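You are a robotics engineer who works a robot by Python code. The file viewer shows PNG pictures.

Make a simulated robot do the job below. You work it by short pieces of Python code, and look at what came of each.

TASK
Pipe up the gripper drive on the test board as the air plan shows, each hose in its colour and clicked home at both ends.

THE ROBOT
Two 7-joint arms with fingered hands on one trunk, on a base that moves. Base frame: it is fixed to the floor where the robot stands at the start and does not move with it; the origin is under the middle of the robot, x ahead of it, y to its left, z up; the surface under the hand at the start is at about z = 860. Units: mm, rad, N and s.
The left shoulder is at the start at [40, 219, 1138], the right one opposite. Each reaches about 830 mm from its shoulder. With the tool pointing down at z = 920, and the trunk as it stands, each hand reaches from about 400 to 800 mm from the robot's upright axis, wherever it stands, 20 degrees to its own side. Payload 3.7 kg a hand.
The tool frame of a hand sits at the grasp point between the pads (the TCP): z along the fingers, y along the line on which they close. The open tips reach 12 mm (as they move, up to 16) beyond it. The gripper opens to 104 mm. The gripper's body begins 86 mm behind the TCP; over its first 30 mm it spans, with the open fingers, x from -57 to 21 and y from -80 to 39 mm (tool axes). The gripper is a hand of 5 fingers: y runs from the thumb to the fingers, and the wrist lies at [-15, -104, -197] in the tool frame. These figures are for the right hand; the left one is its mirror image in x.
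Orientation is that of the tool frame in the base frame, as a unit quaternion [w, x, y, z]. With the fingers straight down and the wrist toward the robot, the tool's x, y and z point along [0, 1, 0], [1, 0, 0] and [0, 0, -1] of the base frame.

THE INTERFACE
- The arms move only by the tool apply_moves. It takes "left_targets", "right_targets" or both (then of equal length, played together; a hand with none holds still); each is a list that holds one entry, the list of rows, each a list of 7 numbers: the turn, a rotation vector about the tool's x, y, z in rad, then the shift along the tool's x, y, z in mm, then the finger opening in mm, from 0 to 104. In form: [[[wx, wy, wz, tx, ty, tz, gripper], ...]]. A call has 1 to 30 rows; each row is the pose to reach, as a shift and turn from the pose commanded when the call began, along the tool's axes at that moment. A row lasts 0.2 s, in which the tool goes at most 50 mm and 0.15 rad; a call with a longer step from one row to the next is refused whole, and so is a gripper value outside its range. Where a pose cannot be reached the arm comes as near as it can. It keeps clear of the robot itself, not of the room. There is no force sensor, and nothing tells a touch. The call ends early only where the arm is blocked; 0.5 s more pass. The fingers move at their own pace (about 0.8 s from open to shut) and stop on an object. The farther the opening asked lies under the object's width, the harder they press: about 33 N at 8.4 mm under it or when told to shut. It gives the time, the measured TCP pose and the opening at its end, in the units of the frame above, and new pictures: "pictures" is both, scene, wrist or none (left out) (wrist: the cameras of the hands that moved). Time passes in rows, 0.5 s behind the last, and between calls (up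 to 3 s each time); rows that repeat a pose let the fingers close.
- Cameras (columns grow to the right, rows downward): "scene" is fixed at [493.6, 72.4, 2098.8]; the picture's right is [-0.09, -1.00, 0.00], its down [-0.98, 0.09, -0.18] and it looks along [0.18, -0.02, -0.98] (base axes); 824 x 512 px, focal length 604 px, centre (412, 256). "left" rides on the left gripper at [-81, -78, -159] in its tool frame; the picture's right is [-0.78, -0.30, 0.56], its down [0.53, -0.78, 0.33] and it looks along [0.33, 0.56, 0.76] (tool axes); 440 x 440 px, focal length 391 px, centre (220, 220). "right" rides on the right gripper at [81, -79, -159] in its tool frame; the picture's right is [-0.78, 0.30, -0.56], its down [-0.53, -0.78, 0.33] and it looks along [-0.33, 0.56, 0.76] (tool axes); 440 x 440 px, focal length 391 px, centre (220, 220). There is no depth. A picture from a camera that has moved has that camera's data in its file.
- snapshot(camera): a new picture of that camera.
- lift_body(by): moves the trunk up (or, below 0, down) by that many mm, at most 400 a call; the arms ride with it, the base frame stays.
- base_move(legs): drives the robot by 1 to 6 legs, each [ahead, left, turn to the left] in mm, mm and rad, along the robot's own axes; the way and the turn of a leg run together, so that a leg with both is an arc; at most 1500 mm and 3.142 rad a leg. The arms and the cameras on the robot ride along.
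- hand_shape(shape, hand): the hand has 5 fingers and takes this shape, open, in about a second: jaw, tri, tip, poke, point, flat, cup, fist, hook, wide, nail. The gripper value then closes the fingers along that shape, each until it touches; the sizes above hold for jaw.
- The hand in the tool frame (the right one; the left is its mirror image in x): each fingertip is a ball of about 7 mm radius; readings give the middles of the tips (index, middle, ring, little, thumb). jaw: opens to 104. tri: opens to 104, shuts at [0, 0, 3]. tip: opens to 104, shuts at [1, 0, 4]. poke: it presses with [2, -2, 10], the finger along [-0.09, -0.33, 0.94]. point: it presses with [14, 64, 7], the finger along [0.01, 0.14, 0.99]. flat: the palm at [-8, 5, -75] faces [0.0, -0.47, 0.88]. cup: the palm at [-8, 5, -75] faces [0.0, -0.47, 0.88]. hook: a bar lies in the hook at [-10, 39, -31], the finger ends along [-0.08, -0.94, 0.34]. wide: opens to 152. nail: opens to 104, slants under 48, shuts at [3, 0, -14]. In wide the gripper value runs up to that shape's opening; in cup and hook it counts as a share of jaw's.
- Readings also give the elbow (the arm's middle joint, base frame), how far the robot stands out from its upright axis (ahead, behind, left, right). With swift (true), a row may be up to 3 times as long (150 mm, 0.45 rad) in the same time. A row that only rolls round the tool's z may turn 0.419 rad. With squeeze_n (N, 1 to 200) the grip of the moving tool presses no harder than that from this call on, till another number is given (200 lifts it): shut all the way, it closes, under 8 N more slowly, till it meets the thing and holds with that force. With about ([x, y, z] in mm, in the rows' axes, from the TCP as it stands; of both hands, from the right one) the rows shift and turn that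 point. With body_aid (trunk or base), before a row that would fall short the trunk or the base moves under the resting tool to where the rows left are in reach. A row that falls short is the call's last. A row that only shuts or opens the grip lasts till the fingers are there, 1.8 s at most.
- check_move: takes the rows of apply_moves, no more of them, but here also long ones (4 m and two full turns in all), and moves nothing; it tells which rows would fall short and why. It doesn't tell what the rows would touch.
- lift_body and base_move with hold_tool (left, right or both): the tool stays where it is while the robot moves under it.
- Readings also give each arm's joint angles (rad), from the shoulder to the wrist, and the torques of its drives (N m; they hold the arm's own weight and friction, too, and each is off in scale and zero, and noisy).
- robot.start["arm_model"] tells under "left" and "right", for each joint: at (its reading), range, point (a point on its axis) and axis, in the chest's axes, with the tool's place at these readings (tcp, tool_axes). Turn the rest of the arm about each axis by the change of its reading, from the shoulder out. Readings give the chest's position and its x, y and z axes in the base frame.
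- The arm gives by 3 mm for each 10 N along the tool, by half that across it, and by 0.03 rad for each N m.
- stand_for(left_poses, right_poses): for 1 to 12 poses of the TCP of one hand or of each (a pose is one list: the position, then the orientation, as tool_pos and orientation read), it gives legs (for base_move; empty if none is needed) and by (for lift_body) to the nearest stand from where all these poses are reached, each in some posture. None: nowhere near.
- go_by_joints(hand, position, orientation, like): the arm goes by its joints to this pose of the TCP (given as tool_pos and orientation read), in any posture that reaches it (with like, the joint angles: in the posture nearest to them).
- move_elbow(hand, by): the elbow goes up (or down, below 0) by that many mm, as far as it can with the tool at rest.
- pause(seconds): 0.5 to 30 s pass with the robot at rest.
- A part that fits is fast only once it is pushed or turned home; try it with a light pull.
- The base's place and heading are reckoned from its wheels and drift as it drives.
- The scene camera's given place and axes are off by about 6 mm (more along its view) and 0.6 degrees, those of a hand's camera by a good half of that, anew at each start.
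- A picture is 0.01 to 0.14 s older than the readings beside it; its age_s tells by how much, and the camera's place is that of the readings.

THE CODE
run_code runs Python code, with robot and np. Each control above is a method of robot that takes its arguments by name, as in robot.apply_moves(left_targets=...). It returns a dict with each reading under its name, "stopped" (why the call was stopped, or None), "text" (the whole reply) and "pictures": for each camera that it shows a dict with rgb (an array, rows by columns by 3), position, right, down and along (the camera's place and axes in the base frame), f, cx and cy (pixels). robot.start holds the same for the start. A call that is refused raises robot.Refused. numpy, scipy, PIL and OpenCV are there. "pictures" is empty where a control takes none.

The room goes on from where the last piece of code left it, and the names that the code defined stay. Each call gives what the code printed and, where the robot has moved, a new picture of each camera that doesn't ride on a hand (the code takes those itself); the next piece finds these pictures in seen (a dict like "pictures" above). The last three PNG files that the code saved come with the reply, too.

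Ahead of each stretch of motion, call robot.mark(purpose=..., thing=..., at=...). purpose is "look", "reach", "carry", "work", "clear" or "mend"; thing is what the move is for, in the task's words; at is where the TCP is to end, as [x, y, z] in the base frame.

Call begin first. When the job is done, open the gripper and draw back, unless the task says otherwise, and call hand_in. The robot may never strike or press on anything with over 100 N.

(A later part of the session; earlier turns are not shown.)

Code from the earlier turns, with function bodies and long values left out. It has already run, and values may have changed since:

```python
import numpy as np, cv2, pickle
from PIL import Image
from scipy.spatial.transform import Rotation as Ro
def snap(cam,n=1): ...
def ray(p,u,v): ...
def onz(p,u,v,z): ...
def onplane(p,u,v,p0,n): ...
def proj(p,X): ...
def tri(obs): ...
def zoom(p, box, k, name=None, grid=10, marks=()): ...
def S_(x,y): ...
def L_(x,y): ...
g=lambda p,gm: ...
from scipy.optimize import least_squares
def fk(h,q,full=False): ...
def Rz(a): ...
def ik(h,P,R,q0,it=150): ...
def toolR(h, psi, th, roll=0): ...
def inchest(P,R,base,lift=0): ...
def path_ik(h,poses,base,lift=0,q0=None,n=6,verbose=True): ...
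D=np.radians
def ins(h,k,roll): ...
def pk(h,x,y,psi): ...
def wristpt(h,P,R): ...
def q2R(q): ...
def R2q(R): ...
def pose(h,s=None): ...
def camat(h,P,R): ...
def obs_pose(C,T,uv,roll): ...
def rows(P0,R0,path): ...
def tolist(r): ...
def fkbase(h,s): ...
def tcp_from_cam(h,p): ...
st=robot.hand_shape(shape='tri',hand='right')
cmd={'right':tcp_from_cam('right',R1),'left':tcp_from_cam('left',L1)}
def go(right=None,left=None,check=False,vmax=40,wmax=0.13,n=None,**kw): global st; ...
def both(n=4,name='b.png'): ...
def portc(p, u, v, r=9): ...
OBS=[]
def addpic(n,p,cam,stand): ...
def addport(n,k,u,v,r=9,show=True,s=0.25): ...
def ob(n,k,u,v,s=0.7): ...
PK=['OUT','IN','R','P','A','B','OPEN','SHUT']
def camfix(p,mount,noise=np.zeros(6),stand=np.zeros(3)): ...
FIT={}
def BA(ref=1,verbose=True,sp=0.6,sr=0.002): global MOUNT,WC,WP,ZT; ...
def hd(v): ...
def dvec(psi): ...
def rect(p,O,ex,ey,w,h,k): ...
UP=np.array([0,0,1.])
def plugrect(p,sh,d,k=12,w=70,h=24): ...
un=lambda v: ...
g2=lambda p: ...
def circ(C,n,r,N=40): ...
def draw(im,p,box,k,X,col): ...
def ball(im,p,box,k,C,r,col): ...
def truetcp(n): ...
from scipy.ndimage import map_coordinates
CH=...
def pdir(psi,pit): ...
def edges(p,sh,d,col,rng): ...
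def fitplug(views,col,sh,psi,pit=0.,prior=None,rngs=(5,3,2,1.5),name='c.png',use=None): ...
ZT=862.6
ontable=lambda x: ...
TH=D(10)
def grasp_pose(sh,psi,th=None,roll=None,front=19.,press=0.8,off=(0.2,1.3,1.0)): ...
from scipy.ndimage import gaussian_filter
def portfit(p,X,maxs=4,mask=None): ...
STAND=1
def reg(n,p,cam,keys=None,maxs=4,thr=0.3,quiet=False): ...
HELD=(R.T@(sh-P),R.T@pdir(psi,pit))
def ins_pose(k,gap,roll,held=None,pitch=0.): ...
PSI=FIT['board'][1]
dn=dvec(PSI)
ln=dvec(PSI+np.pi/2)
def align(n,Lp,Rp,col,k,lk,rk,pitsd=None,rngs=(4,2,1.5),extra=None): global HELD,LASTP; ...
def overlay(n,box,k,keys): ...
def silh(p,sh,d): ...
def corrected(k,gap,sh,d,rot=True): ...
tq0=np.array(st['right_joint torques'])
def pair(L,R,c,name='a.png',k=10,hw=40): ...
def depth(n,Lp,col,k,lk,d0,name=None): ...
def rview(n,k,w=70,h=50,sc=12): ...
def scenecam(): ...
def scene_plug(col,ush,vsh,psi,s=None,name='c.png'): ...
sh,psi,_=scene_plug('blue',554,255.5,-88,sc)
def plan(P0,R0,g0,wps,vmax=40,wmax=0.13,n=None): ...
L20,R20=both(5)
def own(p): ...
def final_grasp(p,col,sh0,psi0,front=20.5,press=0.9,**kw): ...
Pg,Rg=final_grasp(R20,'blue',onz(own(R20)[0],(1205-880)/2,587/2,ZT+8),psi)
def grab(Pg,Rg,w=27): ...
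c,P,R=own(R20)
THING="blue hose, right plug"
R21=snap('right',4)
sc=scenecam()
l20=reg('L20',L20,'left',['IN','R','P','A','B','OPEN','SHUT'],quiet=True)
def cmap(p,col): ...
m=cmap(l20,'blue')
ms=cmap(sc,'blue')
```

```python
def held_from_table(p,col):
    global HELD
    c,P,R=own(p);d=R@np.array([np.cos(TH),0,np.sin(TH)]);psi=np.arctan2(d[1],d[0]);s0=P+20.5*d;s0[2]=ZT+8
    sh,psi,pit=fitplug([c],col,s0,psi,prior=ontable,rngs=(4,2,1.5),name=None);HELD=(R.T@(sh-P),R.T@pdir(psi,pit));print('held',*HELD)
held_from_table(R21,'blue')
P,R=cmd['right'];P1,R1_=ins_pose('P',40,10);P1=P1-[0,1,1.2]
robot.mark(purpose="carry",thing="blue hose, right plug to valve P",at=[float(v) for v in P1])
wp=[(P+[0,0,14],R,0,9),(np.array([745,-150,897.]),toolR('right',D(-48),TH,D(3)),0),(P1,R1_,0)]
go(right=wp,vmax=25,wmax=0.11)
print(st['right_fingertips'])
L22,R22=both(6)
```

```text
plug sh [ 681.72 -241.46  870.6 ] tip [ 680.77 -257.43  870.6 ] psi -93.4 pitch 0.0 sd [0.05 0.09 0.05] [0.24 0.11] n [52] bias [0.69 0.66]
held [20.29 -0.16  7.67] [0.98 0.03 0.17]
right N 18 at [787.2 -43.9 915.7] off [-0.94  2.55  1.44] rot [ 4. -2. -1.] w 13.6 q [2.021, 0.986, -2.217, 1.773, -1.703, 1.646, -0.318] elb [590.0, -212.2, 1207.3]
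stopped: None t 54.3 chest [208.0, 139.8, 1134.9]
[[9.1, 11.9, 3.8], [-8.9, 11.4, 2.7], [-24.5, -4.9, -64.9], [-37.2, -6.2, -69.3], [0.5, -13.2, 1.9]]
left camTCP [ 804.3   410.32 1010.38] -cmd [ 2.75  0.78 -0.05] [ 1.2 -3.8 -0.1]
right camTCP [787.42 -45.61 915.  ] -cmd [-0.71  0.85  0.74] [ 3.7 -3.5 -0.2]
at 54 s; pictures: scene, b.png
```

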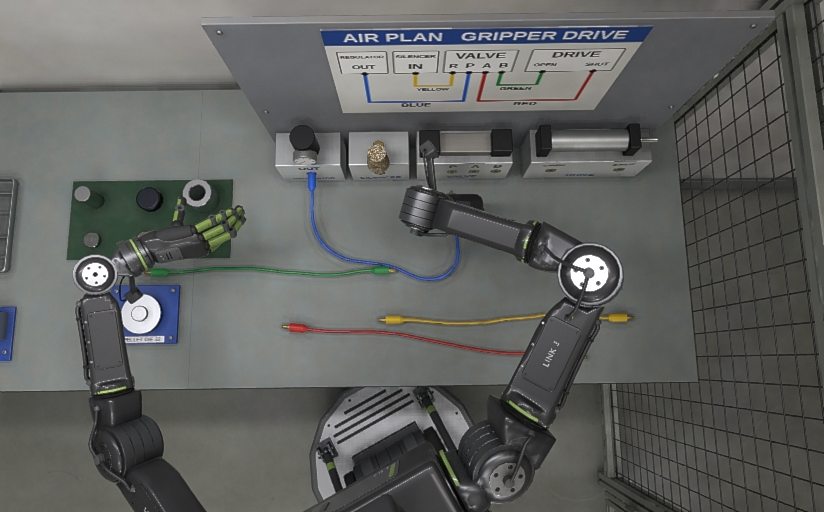

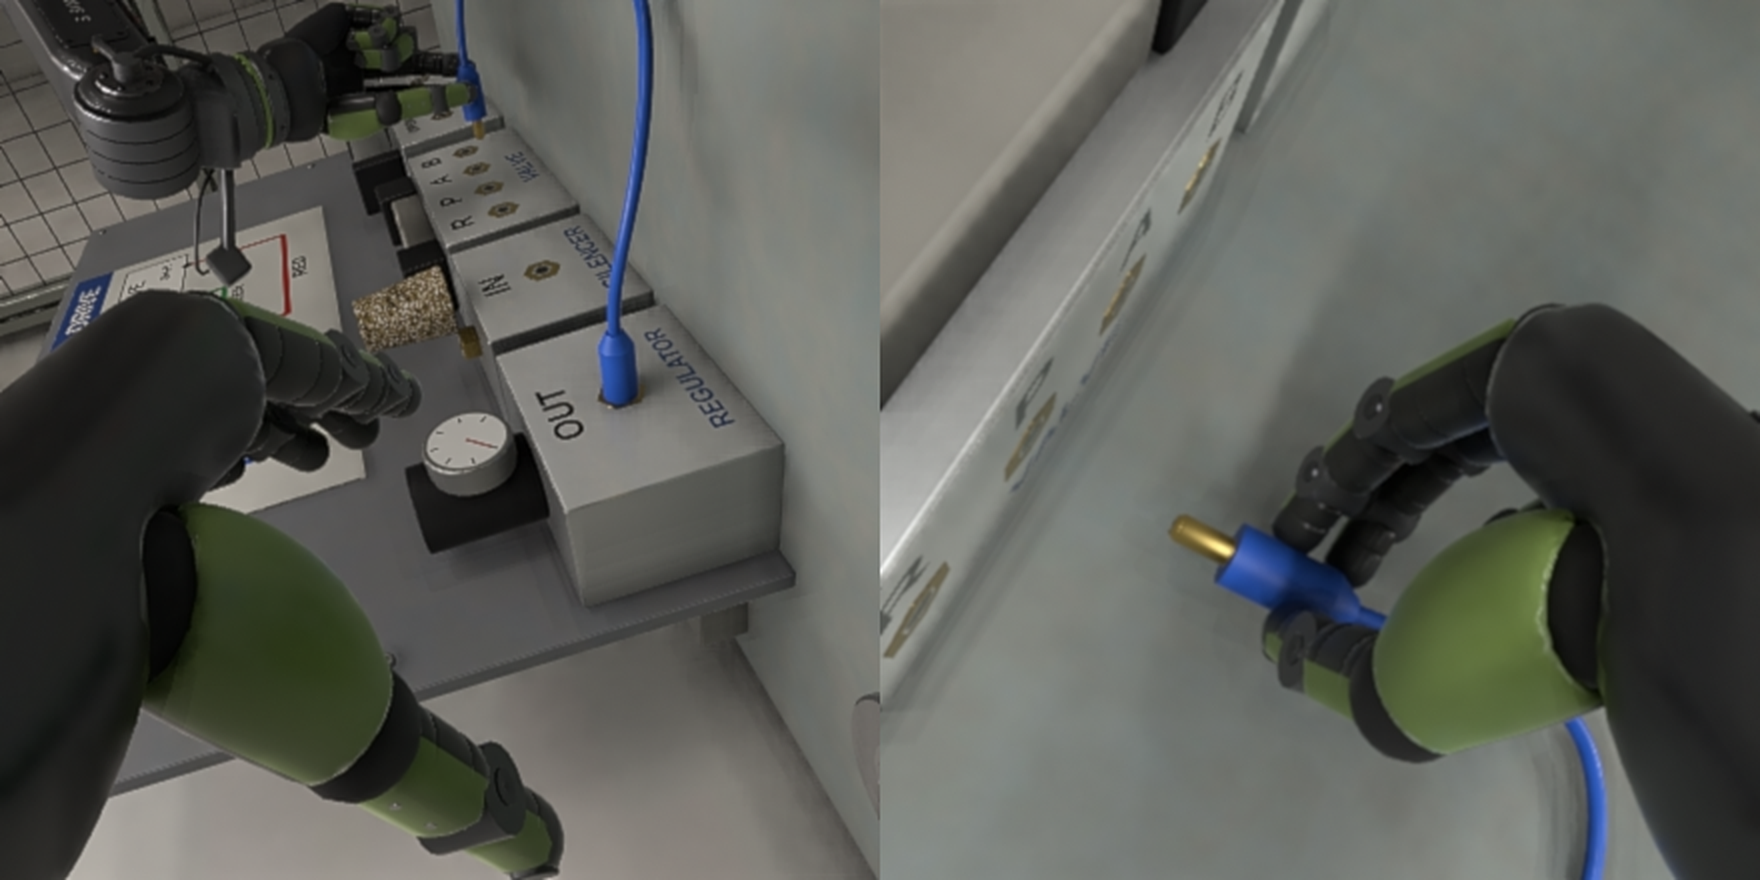

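```python
sh,d=align('22',L22,R22,'blue','P',['IN','R','P','A','B'],['R','P','A','B'])
Image.fromarray(overlay('R22',(0,60,220,340),4,['R','P','A','B'])).save('a.png')
```

```text
L22 IN [271.03 135.13] q 0.05 shift [ 0.25 -0.16]
  L22 R [251.57 104.77] q 0.05 shift [ 0.34 -0.26]
  L22 P [244.46  94.1 ] q 0.10 shift [ 0.22 -0.09]
  L22 A [238.46  84.61] q 0.06 shift [0.45 0.05]
  L22 B [232.94  75.84] q 0.05 shift [ 0.51 -0.08]
L22 ports ['IN', 'R', 'P', 'A', 'B'] corr [ 0.09  0.13  0.02 -0.91 -0.05 -0.19] cost 1.0
R22 ports [] corr [0. 0. 0. 0. 0. 0.] cost 0.0
plug sh [809.8  -45.43 910.43] tip [825.78 -46.31 910.54] psi -3.2 pitch 0.4 sd [0.12 0.06 0.13] [0.29 0.63] n [48, 52] bias [ 0.21 -0.3   0.01  0.03]
held [21.11 -0.58  8.7 ] [ 0.98 -0.    0.17] | tip gap 39.7 left 0.82 up -1.04 | yaw 1.5 pitch 0.4
tcp est [787.42 -45.61 915.  ] -cmd [-0.71  0.85  0.74] read-cmd [-0.94  2.55  1.44]
at 54 s; pictures: c.png, a.png
```

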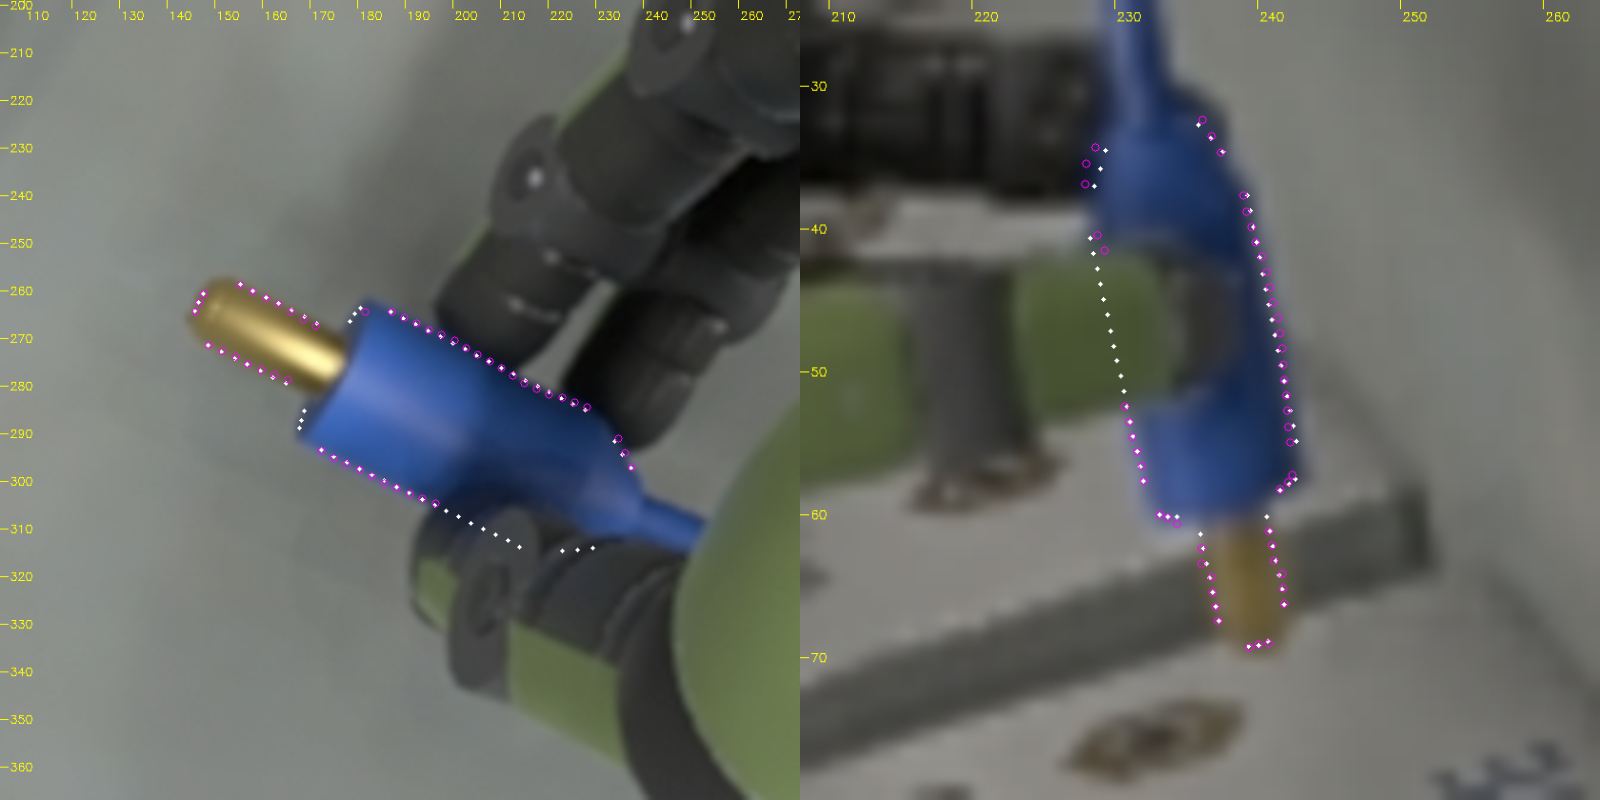

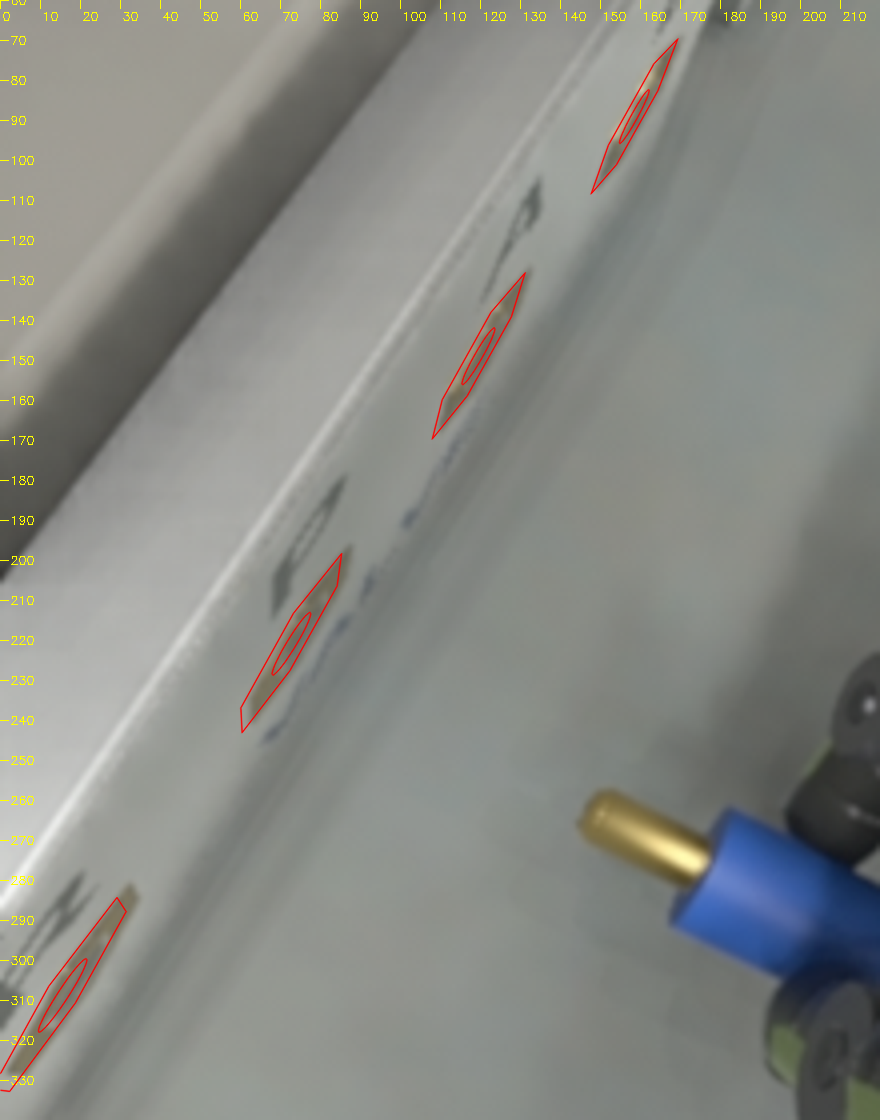

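```python
def brassfit(p,X,maxs=7):
    # flat views: match the filled hexagon in the brass colour only
    c=proj(p,X);H,W=p['rgb'].shape[:2];hexp=proj(p,np.array([X+12.3*(np.sin(t)*ln+np.cos(t)*UP) for t in np.arange(6)*np.pi/3]))
    if hexp.min()<2 or hexp.max()>W-2: return None
    x0,y0=np.floor(hexp.min(0)-6).astype(int);x1,y1=np.ceil(hexp.max(0)+6).astype(int);k=4
    T=np.zeros(((y1-y0)*k,(x1-x0)*k),np.uint8);cv2.fillPoly(T,[np.round(((hexp-[x0,y0])*k-.5)*16).astype(np.int32)],1,shift=4)
    inn=proj(p,np.array([X+6.5*(np.sin(t)*ln+np.cos(t)*UP) for t in np.arange(6)*np.pi/3]));cv2.fillPoly(T,[np.round(((inn-[x0,y0])*k-.5)*16).astype(np.int32)],0,shift=4)
    sel=cv2.dilate(T,np.ones((8*k+1,8*k+1),np.uint8))>0;T=gaussian_filter(T.astype(float),1.2*k)
    yy,xx=np.nonzero(sel[2::k,2::k]);t=T[2::k,2::k][yy,xx];t=t-t.mean();t/=np.linalg.norm(t);m=np.clip(cmap(p,'brass'),0,None)
    def sc(s):
        a=map_coordinates(m,[yy+y0+.125+s[1],xx+x0+.125+s[0]],order=1,mode='nearest');a=a-a.mean();return 1-(a@t/np.linalg.norm(a))
    from scipy.optimize import minimize
    s0=min([(i,j) for i in range(-maxs,maxs+1) for j in range(-maxs,maxs+1)],key=sc);r=minimize(sc,np.array(s0)+.1,method='Nelder-Mead',options=dict(initial_simplex=np.array(s0)+np.array([[0,0],[.7,0],[0,.7]]),xatol=.02))
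    return c+r.x,r.fun,r.x
def reg(n,p,cam,keys=None,maxs=4,thr=0.3,quiet=False):
    addpic(n,p,cam,STAND);OBS[:]=[o for o in OBS if o[0]!=n];p0=camfix(p,MOUNT[cam]);got=[]
    for k in keys or PK:
        v=WP[k]-p0['position']
        if v@p0['along']<50 or v@dn<9: continue
        flat=un(v)@dn<0.17;r=brassfit(p0,WP[k]) if flat else portfit(p0,WP[k],maxs)
        if r is None: continue
        if not quiet: print(' ',n,k,r[0],'q %.2f'%r[1],'shift',r[2],'flat'*flat)
        s=0.5 if flat else 0.25
        if r[1]<thr: got.append((k,r[0],s));OBS.append((n,k,r[0],s))
    sol=least_squares(lambda x:np.r_[x/np.array([.9]*3+[.002]*3),np.ravel([(proj(camfix(p,MOUNT[cam],x),WP[k])-uv)/s for k,uv,s in got])],np.zeros(6),x_scale=[1,1,1,.003,.003,.003])
    FIT[('n',n)]=list(sol.x);WC[n]=camfix(p,MOUNT[cam],sol.x);print(n,'ports',[k[0] for k in got],'corr',sol.x*[1,1,1,1e3,1e3,1e3],'cost %.1f'%sol.cost);return WC[n]
sh,d=align('22',L22,R22,'blue','P',['IN','R','P','A','B'],['R','P','A','B'])
Image.fromarray(overlay('R22',(0,60,220,340),4,['R','P','A','B'])).save('a.png')
```

```text
Traceback (most recent call last):
  File "code47", line 28, in <module>
    sh,d=align('22',L22,R22,'blue','P',['IN','R','P','A','B'],['R','P','A','B'])
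         ~~~~~^^^^^^^^^^^^^^^^^^^^^^^^^^^^^^^^^^^^^^^^^^^^^^^^^^^^^^^^^^^^^^^^^^
  File "code30", line 4, in align
    l=reg('L'+n,Lp,'left',lk,maxs=3);r=reg('R'+n,Rp,'right',rk,maxs=6,thr=0.35) if extra is None else extra
  File "code47", line 23, in reg
    if not quiet: print(' ',n,k,r[0],'q %.2f'%r[1],'shift',r[2],'flat'*flat)
                                                                ~~~~~~^~~~~
TypeError: can't multiply sequence by non-int of type 'numpy.bool'
at 54 s; pictures: none, as the robot has not moved
```

```python
def reg(n,p,cam,keys=None,maxs=4,thr=0.3,quiet=False):
    addpic(n,p,cam,STAND);OBS[:]=[o for o in OBS if o[0]!=n];p0=camfix(p,MOUNT[cam]);got=[]
    for k in keys or PK:
        v=WP[k]-p0['position']
        if v@p0['along']<50 or v@dn<9: continue
        flat=bool(un(v)@dn<0.17);r=brassfit(p0,WP[k]) if flat else portfit(p0,WP[k],maxs)
        if r is None: continue
        if not quiet: print(' ',n,k,r[0],'q %.2f'%r[1],'shift',r[2],'flat'*flat)
        s=0.5 if flat else 0.25
        if r[1]<thr: got.append((k,r[0],s));OBS.append((n,k,r[0],s))
    sol=least_squares(lambda x:np.r_[x/np.array([.9]*3+[.002]*3),np.ravel([(proj(camfix(p,MOUNT[cam],x),WP[k])-uv)/s for k,uv,s in got])],np.zeros(6),x_scale=[1,1,1,.003,.003,.003])
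    FIT[('n',n)]=list(sol.x);WC[n]=camfix(p,MOUNT[cam],sol.x);print(n,'ports',[k[0] for k in got],'corr',sol.x*[1,1,1,1e3,1e3,1e3],'cost %.1f'%sol.cost);return WC[n]
sh,d=align('22',L22,R22,'blue','P',['IN','R','P','A','B'],['R','P','A','B'])
Image.fromarray(overlay('R22',(0,60,220,340),4,['R','P','A','B'])).save('a.png')
```

```text
L22 IN [271.03 135.13] q 0.05 shift [ 0.25 -0.16] 
  L22 R [251.57 104.77] q 0.05 shift [ 0.34 -0.26] 
  L22 P [244.46  94.1 ] q 0.10 shift [ 0.22 -0.09] 
  L22 A [238.46  84.61] q 0.06 shift [0.45 0.05] 
  L22 B [232.94  75.84] q 0.05 shift [ 0.51 -0.08] 
L22 ports ['IN', 'R', 'P', 'A', 'B'] corr [ 0.14  0.23  0.03 -0.91 -0.02 -0.3 ] cost 0.9
  R22 P [ 75.12 218.42] q 0.08 shift [ 2.35 -2.37] flat
  R22 A [121.11 147.01] q 0.14 shift [ 1.62 -1.94] flat
  R22 B [159.58  87.31] q 0.22 shift [ 1.13 -1.76] flat
R22 ports ['P', 'A', 'B'] corr [ 0.29  1.19 -0.01  1.03 -0.26 -0.54] cost 1.5
plug sh [809.25 -43.92 910.64] tip [825.22 -44.84 910.71] psi -3.3 pitch 0.3 sd [0.14 0.06 0.14] [0.31 0.62] n [50, 52] bias [ 0.19 -0.44  0.02  0.03]
held [20.3  -0.7   8.28] [0.98 0.   0.18] | tip gap 40.4 left 2.24 up -0.87 | yaw 1.4 pitch 0.3
tcp est [787.74 -44.2  914.93] -cmd [-0.4   2.26  0.67] read-cmd [-0.94  2.55  1.44]
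at 54 s; pictures: c.png, a.png
```

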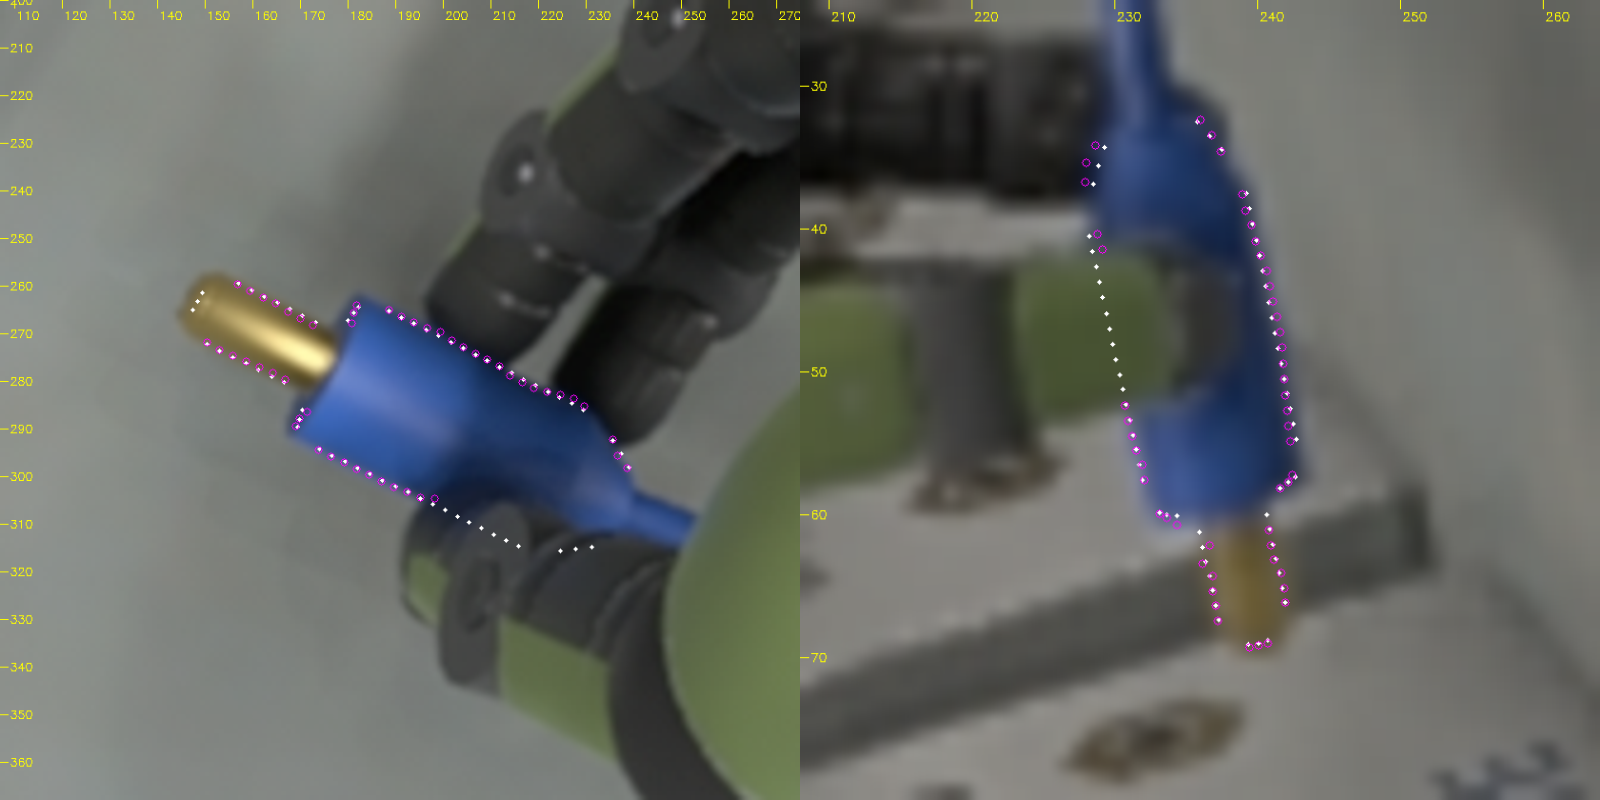

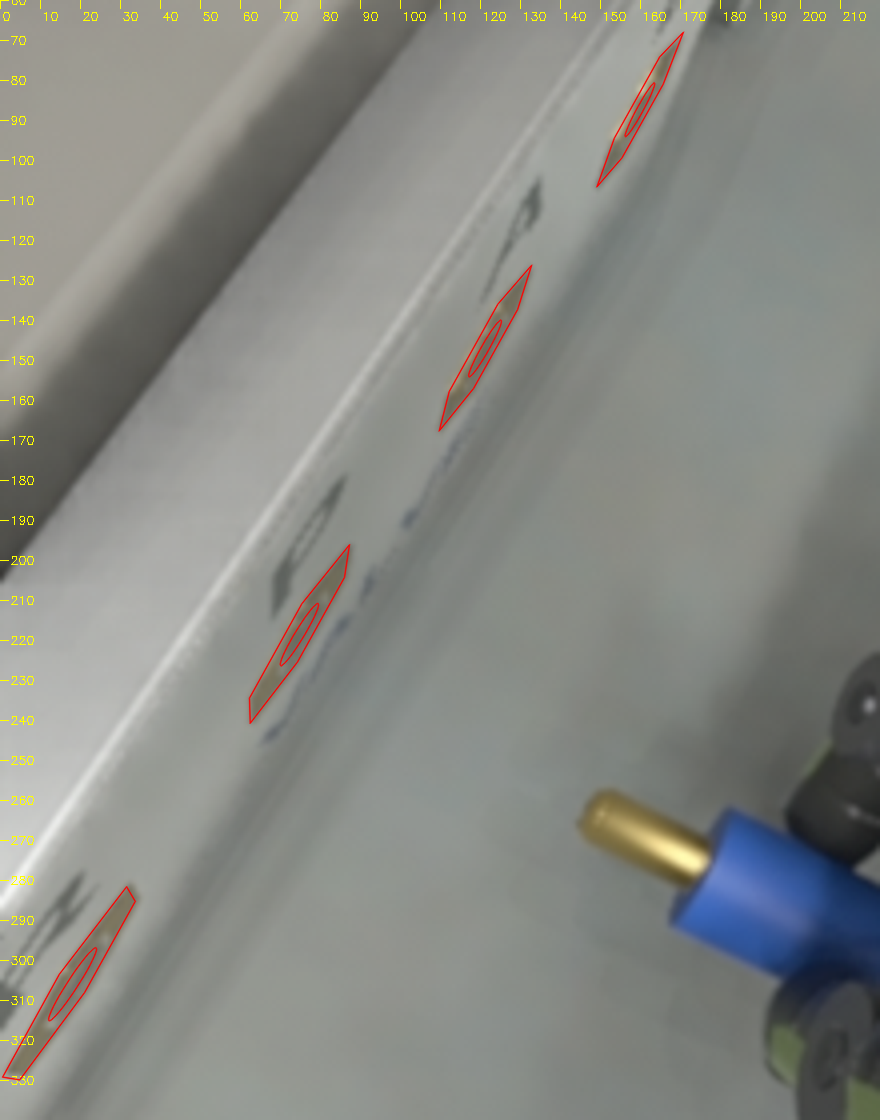

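```python
def near(n,k,col,lk,sh,d,gap=3):
    P1,R1_=corrected(k,gap,sh,d)
    robot.mark(purpose="work",thing=THING+" into "+k,at=[float(v) for v in P1+(16+gap)*dn])
    go(right=[(P1-12*dn,R1_,0,14),(P1,R1_,0,7)])
    return look_near(n,k,col,lk,gap)
def look_near(n,k,col,lk,gap=3):
    global tq0,Ln,Rn
    tq0=np.array(st['right_joint torques']);Ln,Rn=both(5)
    l=reg('L'+n,Ln,'left',lk,maxs=3,quiet=True);r,P,R=own(Rn);WC['R'+n]=r;d=R@HELD[1]
    sh,psi,pit=fitplug([r,l],col,P+R@HELD[0],np.arctan2(d[1],d[0]),np.arcsin(d[2]),rngs=(3,2,1.5));d=pdir(psi,pit);tip=sh+16*d-WP[k]
    print('held',R.T@(sh-P),'| tip gap %.1f left %.2f up %.2f | yaw %.1f pitch %.1f'%(-tip@dn,tip@ln,tip[2],np.degrees(psi-PSI),np.degrees(pit)),'tcp-cmd',P-cmd['right'][0])
    Image.fromarray(rview('L'+n,k,w=80,h=40,sc=14)).save('a.png');return tip
THING="blue hose, right plug"
tip=near('23','P','blue',['IN','R','P'],sh,d)
```

```text
right N 6 at [824.  -50.5 916.8] off [-1.2   0.36  1.5 ] rot [ 1. -3.  7.] w 13.6 q [1.981, 0.934, -2.201, 1.597, -1.693, 1.621, -0.421] elb [602.7, -196.1, 1205.0]
stopped: None t 55.8 chest [208.2, 139.9, 1134.9]
left camTCP [ 804.31  410.43 1010.26] -cmd [ 2.76  0.88 -0.17] [ 1.3 -3.7 -0. ]
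right camTCP [824.99 -51.35 916.29] -cmd [-0.22 -0.49  1.  ] [-0.4 -3.7  8.5]
L23 ports ['IN', 'R', 'P'] corr [-0.   -0.06  0.15 -0.69 -0.13  0.19] cost 0.2
plug sh [845.95 -51.13 911.81] tip [861.91 -52.33 911.81] psi -4.3 pitch -0.0 sd [0.19 0.06 0.17] [0.3  0.55] n [51, 50] bias [ 0.23 -0.3   0.08 -0.19]
held [20.22 -0.5   8.59] | tip gap 3.2 left -2.23 up 0.22 | yaw 0.4 pitch -0.0 tcp-cmd [-0.71 -0.07  1.25]
at 56 s; pictures: scene, b.png, c.png, a.png
```

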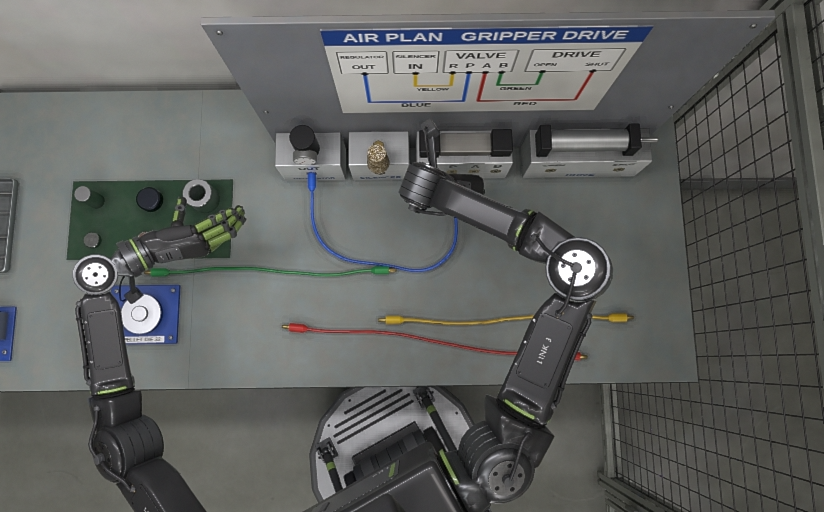

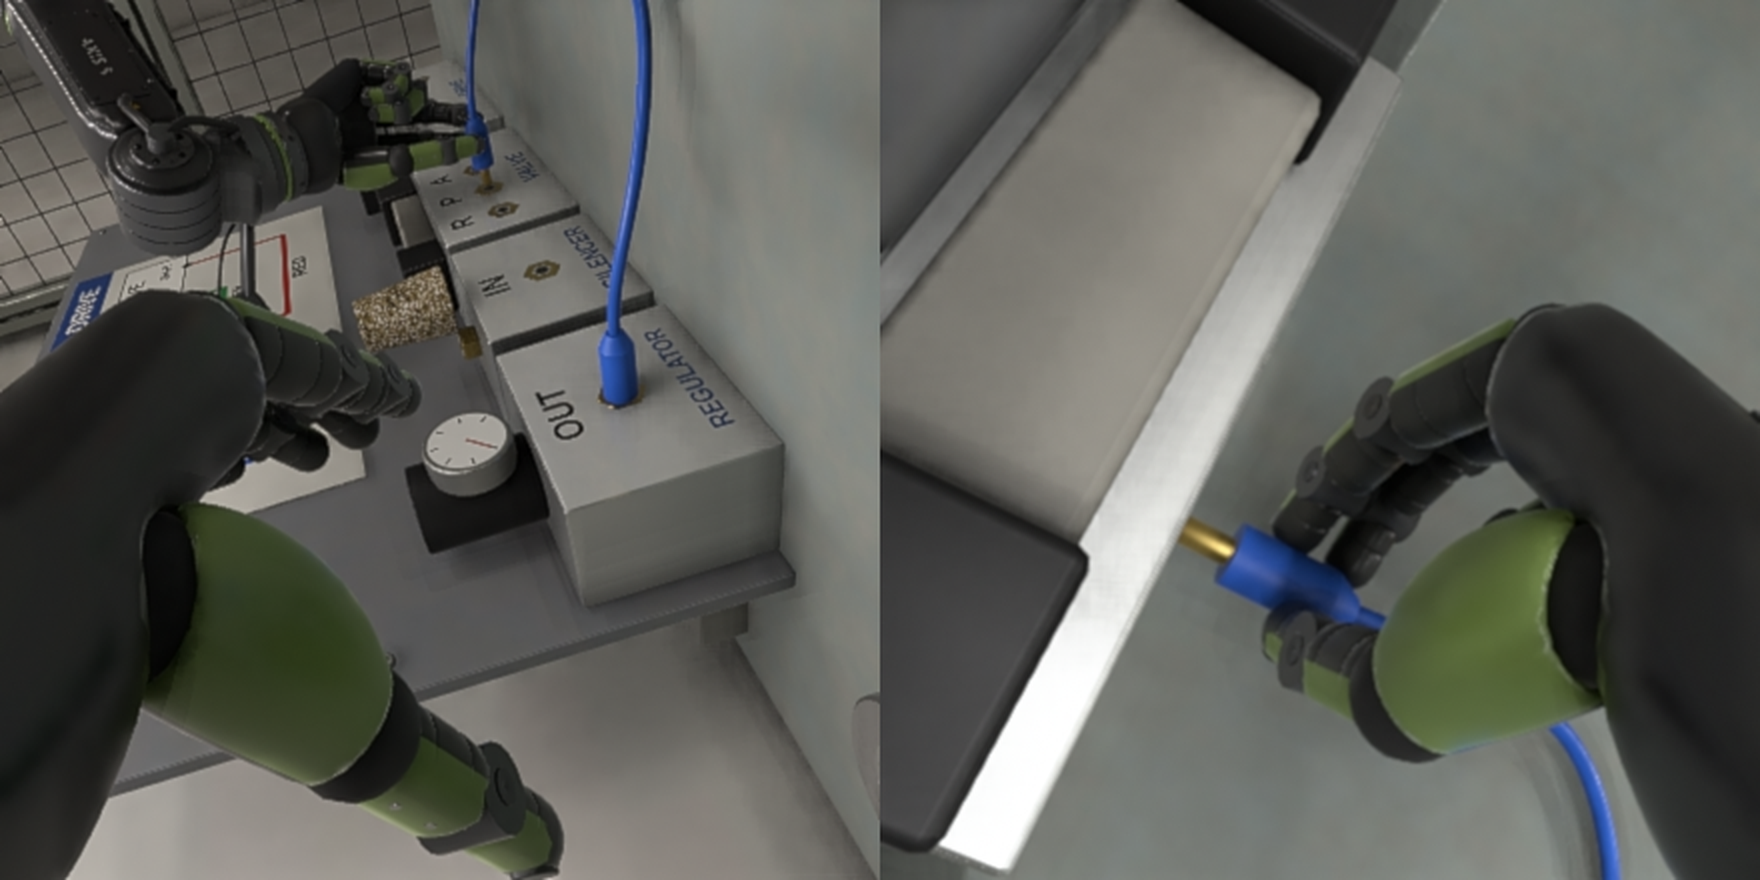

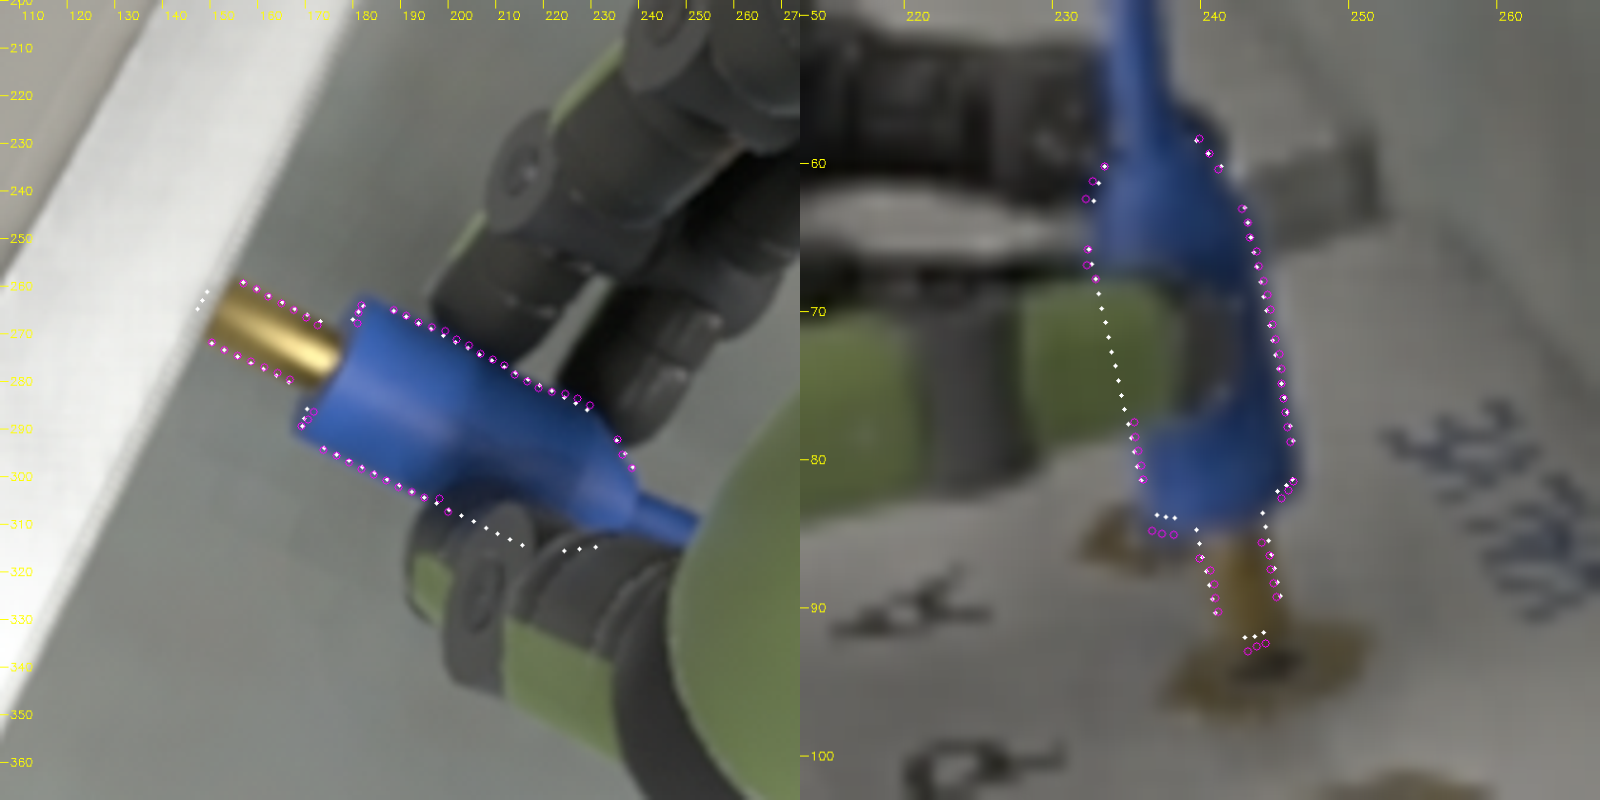

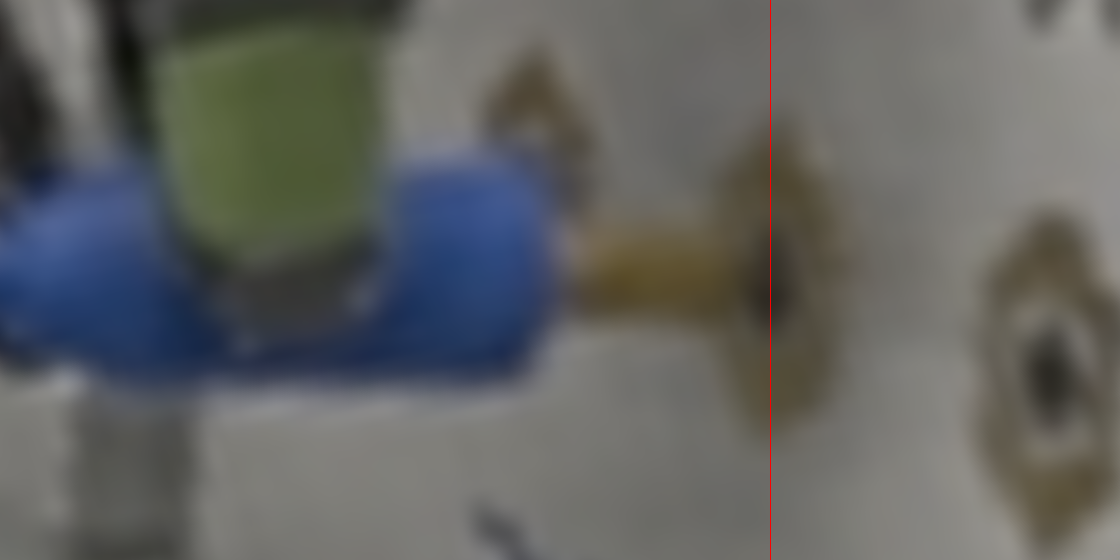

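```python
def corners(n,keys,hw=22,k=14):
    p=WC[n];ims=[]
    for q in keys:
        c=proj(p,WP[q]);print(q,c);ims.append(overlay(n,(int(c[0])-hw,int(c[1])-hw,int(c[0])+hw,int(c[1])+hw),k,[q]))
    Image.fromarray(np.hstack(ims)).save('a.png')
corners('R23',['valTR','valTL'])
```

```text
valTR [264.18  39.73]
valTL [ 57.95 441.09]
at 56 s; pictures: a.png
```

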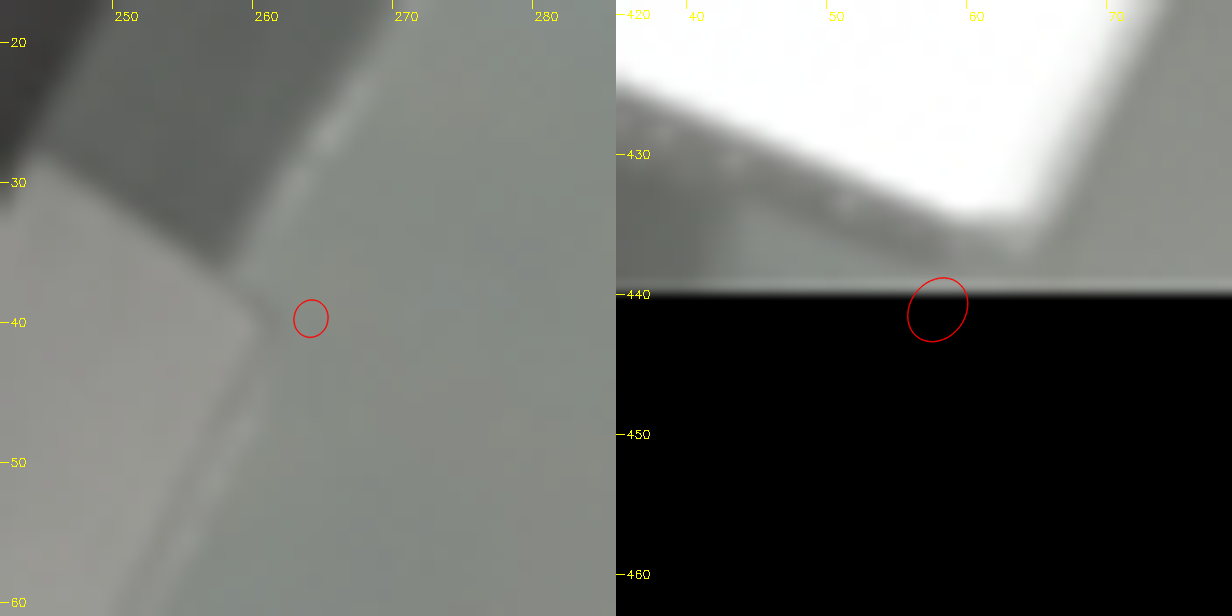

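```python
def force(tq):
    q=st['right_joint angles'];p,r,pts,axs=fk('right',q,True);B=np.array(st['chest axes']).T
    J=np.cross(axs,p-pts)/1000;w=np.array([.3,.3,.5,.5,1.5,1.5,1]);F=np.linalg.lstsq(J*w[:,None],(np.array(st['right_joint torques'])-tq)*w,rcond=None)[0];F=B@F
    return np.array([F@dn,F@ln,F[2]])
def status(n,col,k,lk,d0):
    global Ln,Rn
    Ln,Rn=both(4);print('tips',st['right_fingertips'][0],st['right_fingertips'][1],st['right_fingertips'][4],'force fwd,left,up',force(tq0).round(1))
    depth('L'+n,Ln,col,k,lk,d0);Image.fromarray(rview('L'+n,k,w=80,h=40,sc=14)).save('a.png')
P,R=cmd['right']
go(right=[(P+1.5*ln+1*dn-0.2*UP,R,0,1.2),(P+1.5*ln+10*dn-0.2*UP,R,0,3)])
status('24','blue','P',['IN','R'],11)
```

```text
right N 7 at [833.3 -49.1 915.8] off [-1.99  1.08  0.7 ] rot [1. 1. 7.] w 12.5 q [1.965, 0.911, -2.196, 1.548, -1.686, 1.614, -0.447] elb [601.8, -192.3, 1203.2]
stopped: None t 57.5 chest [207.9, 140.2, 1134.5]
left camTCP [ 803.87  410.39 1010.44] -cmd [2.32 0.85 0.01] [ 1.1 -4.2 -0.3]
right camTCP [833.25 -50.27 916.56] -cmd [-2.04 -0.09  1.46] [-1.8 -1.9  6. ]
tips [8.3, 11.7, 2.5] [-6.8, 10.8, 2.2] [1.0, -14.4, 2.6] force fwd,left,up [4.7 0.8 0.3]
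L24 ports ['IN', 'R'] corr [-0.05 -0.13  0.21 -0.48 -0.19  0.06] cost 0.2
plug sh [854.01 -49.44 911.89] tip [869.95 -50.75 912.19] psi -4.7 pitch 1.1 sd [0.38 0.16 0.27] [0.57 1.06] n [37] bias [0.19 0.  ]
sleeve gap 11.3
at 57 s; pictures: scene, b.png, a.png
```

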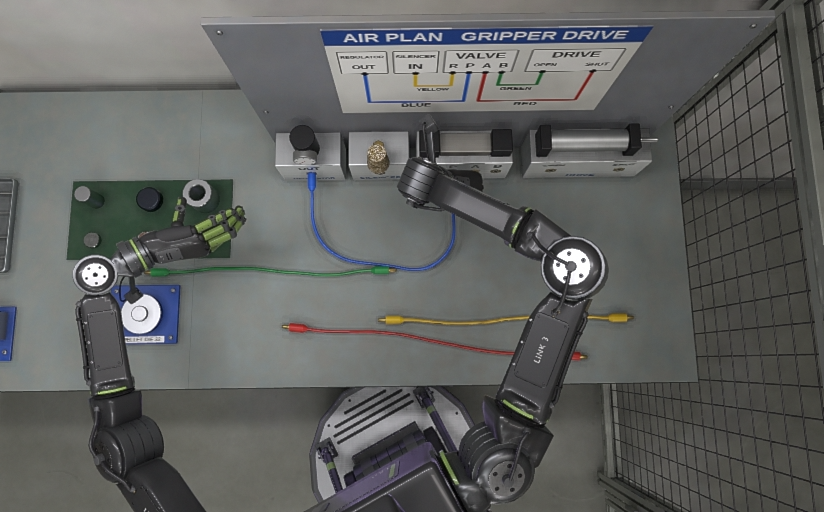

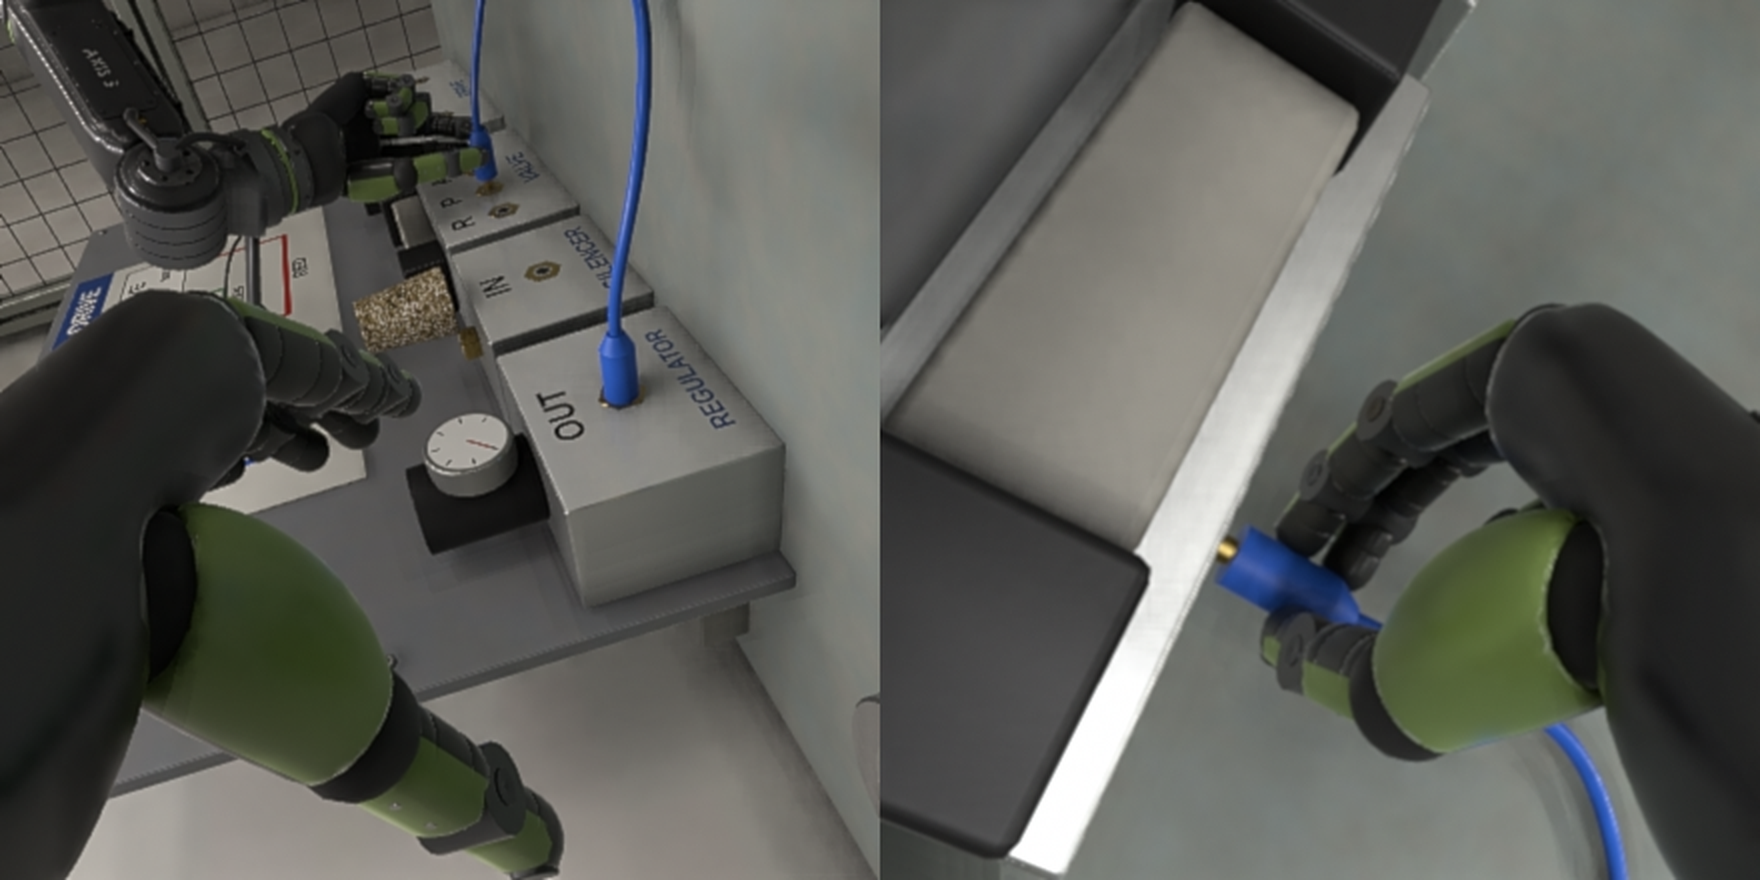

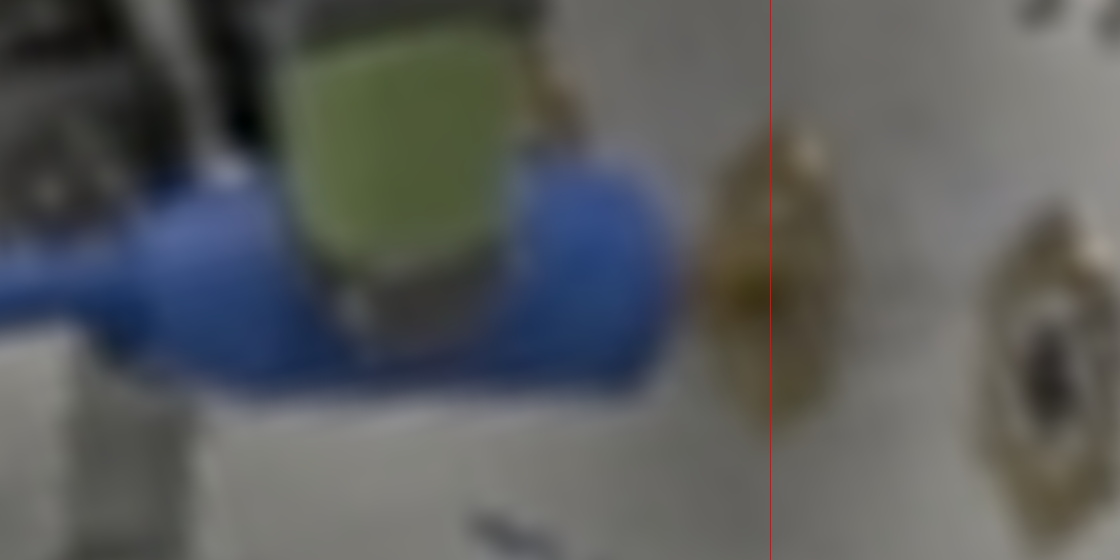

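```python
P,R=cmd['right']
go(right=[(P+1*dn+0.5*ln,R,0,1),(P+19.5*dn+0.5*ln-0.5*UP,R,0,3)],squeeze_n=20)
status('25','blue','P',['IN','R'],1)
```

```text
right N 9 at [844.1 -51.4 917.7] off [-10.67  -0.13   3.1 ] rot [-6. 12.  1.] w 10.1 q [1.939, 0.878, -2.189, 1.456, -1.676, 1.606, -0.504] elb [607.3, -178.6, 1201.9]
stopped: None t 59.7 chest [204.2, 139.8, 1135.2]
left camTCP [ 802.27  411.62 1011.4 ] -cmd [0.72 2.08 0.97] [-0.2 -5.5 -0.2]
right camTCP [846.06 -52.47 916.63] -cmd [-8.71 -1.2   2.03] [-3.7  6.7  3.1]
tips [8.2, 11.4, 2.3] [-9.0, 10.6, 3.2] [-1.3, -12.6, 1.9] force fwd,left,up [18.5  4.2 -1.7]
L25 ports ['IN', 'R'] corr [-0.22 -0.24  0.2  -0.19 -0.15 -0.4 ] cost 0.4
plug sh [864.39 -50.29 911.62] tip [880.33 -51.6  911.69] psi -4.7 pitch 0.3 sd [0.38 0.16 0.28] [0.57 0.97] n [36] bias [0.08 0.  ]
sleeve gap 0.9
at 60 s; pictures: scene, b.png, a.png
```

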